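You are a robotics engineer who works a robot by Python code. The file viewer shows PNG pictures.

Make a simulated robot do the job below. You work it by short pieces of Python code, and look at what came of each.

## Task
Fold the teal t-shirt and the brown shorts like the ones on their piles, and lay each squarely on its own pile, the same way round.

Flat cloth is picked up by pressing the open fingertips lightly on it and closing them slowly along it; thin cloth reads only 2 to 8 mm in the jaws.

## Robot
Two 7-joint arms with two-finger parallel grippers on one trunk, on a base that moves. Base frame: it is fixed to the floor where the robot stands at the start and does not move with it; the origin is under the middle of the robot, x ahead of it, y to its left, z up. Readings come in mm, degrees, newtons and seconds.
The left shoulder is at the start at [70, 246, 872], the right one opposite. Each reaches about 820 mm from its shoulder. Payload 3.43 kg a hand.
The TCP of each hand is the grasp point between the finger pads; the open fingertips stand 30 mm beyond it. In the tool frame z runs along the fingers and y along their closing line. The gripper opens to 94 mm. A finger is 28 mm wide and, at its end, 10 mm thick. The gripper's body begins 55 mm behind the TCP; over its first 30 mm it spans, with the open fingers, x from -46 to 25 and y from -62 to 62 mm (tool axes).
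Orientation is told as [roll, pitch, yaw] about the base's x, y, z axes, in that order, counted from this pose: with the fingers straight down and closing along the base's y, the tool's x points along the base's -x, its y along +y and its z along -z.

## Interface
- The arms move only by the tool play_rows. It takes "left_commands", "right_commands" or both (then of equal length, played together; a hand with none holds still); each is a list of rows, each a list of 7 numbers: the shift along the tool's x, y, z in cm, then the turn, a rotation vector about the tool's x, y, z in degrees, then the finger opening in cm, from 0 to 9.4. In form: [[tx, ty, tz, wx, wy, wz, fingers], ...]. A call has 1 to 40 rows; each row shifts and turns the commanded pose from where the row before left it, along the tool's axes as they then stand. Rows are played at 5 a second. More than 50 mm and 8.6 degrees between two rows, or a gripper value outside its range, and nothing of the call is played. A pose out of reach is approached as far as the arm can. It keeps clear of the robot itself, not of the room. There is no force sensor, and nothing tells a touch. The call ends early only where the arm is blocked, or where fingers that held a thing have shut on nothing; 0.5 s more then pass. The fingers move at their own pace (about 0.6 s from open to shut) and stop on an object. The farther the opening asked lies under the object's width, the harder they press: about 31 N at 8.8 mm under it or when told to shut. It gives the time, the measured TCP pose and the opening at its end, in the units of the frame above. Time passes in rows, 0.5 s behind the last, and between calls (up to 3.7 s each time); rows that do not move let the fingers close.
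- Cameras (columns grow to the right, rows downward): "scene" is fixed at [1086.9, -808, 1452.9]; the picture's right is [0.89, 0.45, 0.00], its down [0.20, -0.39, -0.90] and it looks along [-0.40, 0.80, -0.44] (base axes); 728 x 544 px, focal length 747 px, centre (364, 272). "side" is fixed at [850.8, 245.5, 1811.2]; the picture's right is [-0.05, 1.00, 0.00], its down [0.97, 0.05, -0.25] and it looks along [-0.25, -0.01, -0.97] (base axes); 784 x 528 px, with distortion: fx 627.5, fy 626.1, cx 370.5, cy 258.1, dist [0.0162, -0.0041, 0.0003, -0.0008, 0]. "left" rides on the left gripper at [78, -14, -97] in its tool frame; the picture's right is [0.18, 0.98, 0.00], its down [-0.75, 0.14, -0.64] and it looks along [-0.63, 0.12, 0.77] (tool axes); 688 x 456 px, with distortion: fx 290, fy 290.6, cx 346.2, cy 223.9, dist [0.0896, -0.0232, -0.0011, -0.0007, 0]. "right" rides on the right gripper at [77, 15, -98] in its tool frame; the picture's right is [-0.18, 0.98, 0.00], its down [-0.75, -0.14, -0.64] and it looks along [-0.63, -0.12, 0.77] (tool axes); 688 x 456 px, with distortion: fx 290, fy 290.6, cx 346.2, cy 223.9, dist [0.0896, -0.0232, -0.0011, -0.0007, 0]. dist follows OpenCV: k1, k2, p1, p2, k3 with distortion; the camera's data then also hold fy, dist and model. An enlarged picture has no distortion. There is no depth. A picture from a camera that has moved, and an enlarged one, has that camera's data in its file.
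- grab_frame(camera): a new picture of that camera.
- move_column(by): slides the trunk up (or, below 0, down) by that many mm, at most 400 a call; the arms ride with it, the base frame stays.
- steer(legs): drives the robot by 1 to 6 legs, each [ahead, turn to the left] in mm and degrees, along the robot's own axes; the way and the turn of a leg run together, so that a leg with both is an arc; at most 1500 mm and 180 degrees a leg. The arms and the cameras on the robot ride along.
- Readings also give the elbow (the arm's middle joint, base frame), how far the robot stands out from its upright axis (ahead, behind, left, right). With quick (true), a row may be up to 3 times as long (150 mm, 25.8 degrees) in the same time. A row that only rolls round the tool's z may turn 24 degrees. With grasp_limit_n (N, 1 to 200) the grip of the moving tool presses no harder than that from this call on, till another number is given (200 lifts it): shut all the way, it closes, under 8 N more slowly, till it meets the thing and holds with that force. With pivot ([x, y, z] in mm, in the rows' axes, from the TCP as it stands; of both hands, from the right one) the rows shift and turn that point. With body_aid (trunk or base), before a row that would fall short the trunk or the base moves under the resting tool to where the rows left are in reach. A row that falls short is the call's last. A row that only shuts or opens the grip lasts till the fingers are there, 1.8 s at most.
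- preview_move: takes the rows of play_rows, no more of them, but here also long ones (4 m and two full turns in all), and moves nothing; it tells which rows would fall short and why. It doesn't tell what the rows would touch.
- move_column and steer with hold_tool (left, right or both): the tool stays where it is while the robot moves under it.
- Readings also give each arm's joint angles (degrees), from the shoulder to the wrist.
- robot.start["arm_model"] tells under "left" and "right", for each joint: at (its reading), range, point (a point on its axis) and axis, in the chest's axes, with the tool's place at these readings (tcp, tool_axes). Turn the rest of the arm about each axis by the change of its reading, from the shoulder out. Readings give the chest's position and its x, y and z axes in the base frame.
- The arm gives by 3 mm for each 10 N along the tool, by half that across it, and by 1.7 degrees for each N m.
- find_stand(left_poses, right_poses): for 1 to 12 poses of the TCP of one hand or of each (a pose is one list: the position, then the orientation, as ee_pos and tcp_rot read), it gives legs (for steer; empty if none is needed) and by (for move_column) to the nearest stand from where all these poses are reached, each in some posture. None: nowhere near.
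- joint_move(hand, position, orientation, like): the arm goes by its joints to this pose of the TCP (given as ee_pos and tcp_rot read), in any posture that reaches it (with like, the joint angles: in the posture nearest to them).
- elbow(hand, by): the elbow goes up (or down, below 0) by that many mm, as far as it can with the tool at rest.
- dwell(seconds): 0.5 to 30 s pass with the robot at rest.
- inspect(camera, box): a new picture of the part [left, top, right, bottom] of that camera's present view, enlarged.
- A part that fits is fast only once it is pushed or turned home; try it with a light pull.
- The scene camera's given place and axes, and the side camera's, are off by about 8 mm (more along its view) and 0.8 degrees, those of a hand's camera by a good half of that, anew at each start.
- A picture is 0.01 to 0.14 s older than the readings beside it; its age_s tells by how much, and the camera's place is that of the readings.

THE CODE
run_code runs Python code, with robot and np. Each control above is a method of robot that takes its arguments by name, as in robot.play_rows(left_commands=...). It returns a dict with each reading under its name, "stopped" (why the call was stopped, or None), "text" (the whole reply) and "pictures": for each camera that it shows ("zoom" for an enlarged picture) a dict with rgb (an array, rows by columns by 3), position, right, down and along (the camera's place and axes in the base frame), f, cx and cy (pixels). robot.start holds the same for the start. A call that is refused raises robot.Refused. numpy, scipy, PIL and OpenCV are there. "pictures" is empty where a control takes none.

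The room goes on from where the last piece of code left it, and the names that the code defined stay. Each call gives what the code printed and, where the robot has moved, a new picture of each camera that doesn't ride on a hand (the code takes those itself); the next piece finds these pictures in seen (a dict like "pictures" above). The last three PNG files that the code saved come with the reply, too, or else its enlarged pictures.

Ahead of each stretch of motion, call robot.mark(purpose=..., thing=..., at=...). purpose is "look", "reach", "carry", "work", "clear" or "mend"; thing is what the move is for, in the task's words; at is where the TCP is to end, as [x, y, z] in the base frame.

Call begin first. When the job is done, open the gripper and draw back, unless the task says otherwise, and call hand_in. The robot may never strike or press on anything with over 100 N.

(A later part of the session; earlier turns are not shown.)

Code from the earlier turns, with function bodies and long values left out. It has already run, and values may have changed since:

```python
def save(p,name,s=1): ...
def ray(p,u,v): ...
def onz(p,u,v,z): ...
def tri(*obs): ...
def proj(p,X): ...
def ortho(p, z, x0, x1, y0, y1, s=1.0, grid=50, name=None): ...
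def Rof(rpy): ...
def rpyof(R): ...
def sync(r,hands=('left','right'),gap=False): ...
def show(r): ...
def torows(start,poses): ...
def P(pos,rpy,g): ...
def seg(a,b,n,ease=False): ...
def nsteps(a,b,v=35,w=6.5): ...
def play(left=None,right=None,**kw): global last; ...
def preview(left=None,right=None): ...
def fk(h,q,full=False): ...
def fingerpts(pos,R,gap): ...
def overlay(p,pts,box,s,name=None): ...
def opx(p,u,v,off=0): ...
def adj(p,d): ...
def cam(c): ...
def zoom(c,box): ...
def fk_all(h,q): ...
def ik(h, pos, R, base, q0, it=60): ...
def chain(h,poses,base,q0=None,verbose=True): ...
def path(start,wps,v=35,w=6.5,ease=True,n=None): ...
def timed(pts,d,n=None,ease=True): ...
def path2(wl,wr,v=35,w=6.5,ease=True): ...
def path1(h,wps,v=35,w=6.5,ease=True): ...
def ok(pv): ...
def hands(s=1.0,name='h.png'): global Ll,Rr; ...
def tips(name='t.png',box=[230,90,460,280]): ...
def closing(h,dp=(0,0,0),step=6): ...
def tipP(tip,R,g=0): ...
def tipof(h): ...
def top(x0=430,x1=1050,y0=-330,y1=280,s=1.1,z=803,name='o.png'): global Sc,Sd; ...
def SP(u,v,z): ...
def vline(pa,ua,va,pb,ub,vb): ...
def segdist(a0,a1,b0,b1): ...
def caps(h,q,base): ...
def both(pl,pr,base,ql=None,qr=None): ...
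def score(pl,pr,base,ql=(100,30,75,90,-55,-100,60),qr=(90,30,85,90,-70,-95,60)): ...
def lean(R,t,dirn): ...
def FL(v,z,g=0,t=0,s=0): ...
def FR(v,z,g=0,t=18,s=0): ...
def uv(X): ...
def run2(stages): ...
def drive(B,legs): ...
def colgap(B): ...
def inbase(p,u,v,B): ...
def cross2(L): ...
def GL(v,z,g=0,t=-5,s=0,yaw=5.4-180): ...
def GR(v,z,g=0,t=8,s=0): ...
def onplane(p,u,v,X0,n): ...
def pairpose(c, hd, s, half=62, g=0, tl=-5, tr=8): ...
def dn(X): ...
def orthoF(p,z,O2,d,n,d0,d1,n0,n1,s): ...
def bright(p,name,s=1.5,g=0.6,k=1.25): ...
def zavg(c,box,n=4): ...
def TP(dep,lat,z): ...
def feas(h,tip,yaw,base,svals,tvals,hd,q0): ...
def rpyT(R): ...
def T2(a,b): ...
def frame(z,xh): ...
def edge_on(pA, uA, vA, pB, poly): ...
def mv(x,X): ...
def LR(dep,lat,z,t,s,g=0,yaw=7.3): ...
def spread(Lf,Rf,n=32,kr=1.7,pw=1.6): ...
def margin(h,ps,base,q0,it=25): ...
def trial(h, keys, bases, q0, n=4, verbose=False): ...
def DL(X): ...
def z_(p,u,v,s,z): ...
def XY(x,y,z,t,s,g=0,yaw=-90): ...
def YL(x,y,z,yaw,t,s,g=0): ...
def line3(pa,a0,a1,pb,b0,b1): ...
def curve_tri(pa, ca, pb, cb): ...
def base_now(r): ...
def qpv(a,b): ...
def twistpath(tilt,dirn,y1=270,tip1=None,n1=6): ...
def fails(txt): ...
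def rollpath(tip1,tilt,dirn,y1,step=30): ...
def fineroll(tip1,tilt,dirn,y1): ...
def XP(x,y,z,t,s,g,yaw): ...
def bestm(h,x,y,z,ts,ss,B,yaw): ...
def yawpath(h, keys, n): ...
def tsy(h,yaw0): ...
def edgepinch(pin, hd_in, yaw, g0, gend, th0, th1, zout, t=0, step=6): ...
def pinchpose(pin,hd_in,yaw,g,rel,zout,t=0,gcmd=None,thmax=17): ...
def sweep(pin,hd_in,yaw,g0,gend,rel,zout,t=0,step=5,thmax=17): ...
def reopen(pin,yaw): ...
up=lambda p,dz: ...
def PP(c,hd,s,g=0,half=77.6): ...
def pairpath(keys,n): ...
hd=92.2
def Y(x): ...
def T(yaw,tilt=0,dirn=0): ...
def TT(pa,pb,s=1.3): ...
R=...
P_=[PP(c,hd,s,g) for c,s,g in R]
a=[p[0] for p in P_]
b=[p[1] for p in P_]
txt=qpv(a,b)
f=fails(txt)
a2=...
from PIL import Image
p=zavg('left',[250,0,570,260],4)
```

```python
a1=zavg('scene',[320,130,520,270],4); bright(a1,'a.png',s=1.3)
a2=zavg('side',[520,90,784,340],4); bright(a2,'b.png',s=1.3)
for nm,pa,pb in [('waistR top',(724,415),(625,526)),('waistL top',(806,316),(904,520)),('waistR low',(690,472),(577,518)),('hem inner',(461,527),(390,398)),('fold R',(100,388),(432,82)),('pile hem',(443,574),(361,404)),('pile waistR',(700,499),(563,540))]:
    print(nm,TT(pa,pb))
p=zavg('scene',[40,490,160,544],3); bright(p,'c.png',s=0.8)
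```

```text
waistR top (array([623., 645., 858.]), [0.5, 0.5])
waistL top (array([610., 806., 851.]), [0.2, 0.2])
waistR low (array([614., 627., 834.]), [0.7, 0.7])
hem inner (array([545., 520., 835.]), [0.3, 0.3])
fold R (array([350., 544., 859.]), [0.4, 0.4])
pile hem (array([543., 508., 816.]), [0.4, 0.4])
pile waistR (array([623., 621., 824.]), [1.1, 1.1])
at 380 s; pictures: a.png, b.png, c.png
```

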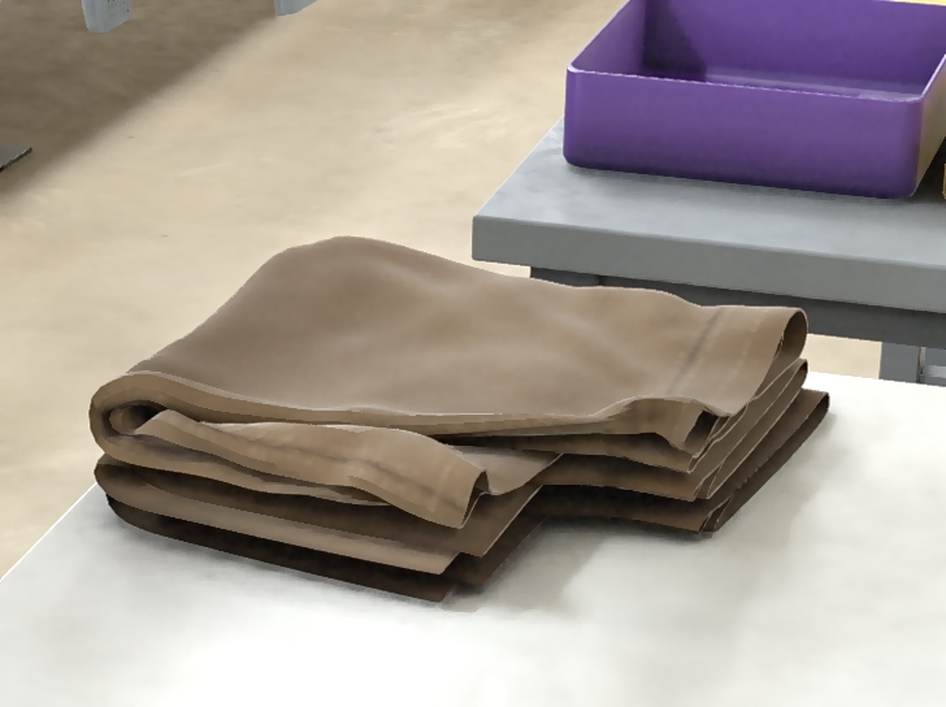

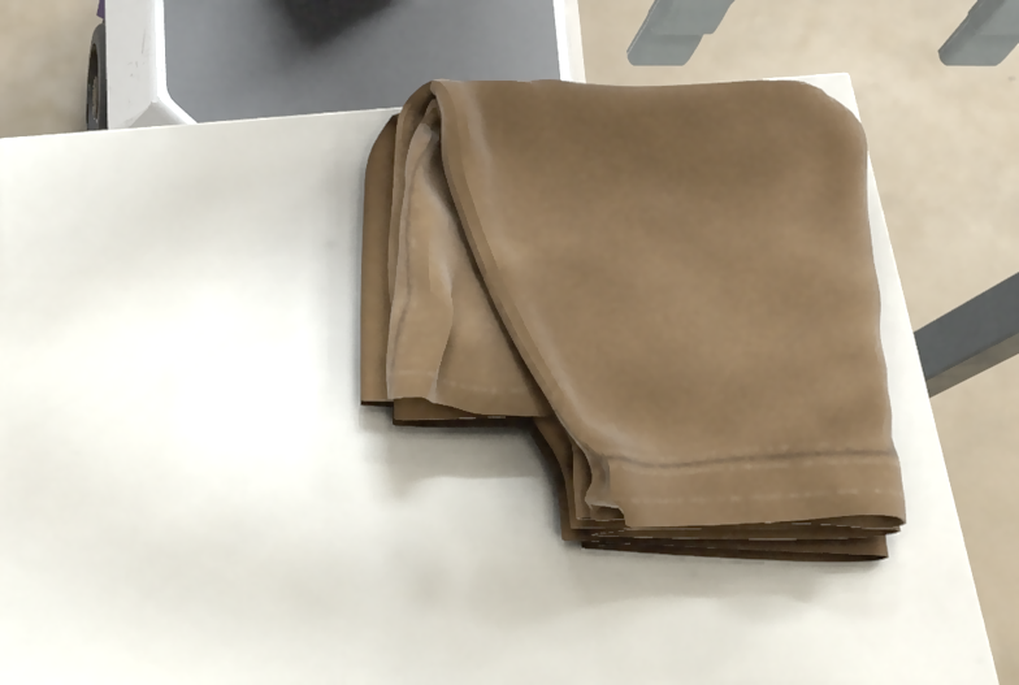

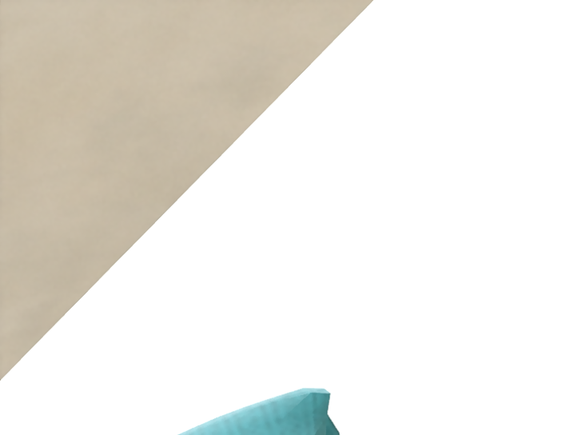

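Request:
hand_in()

```text
Handed in.
```

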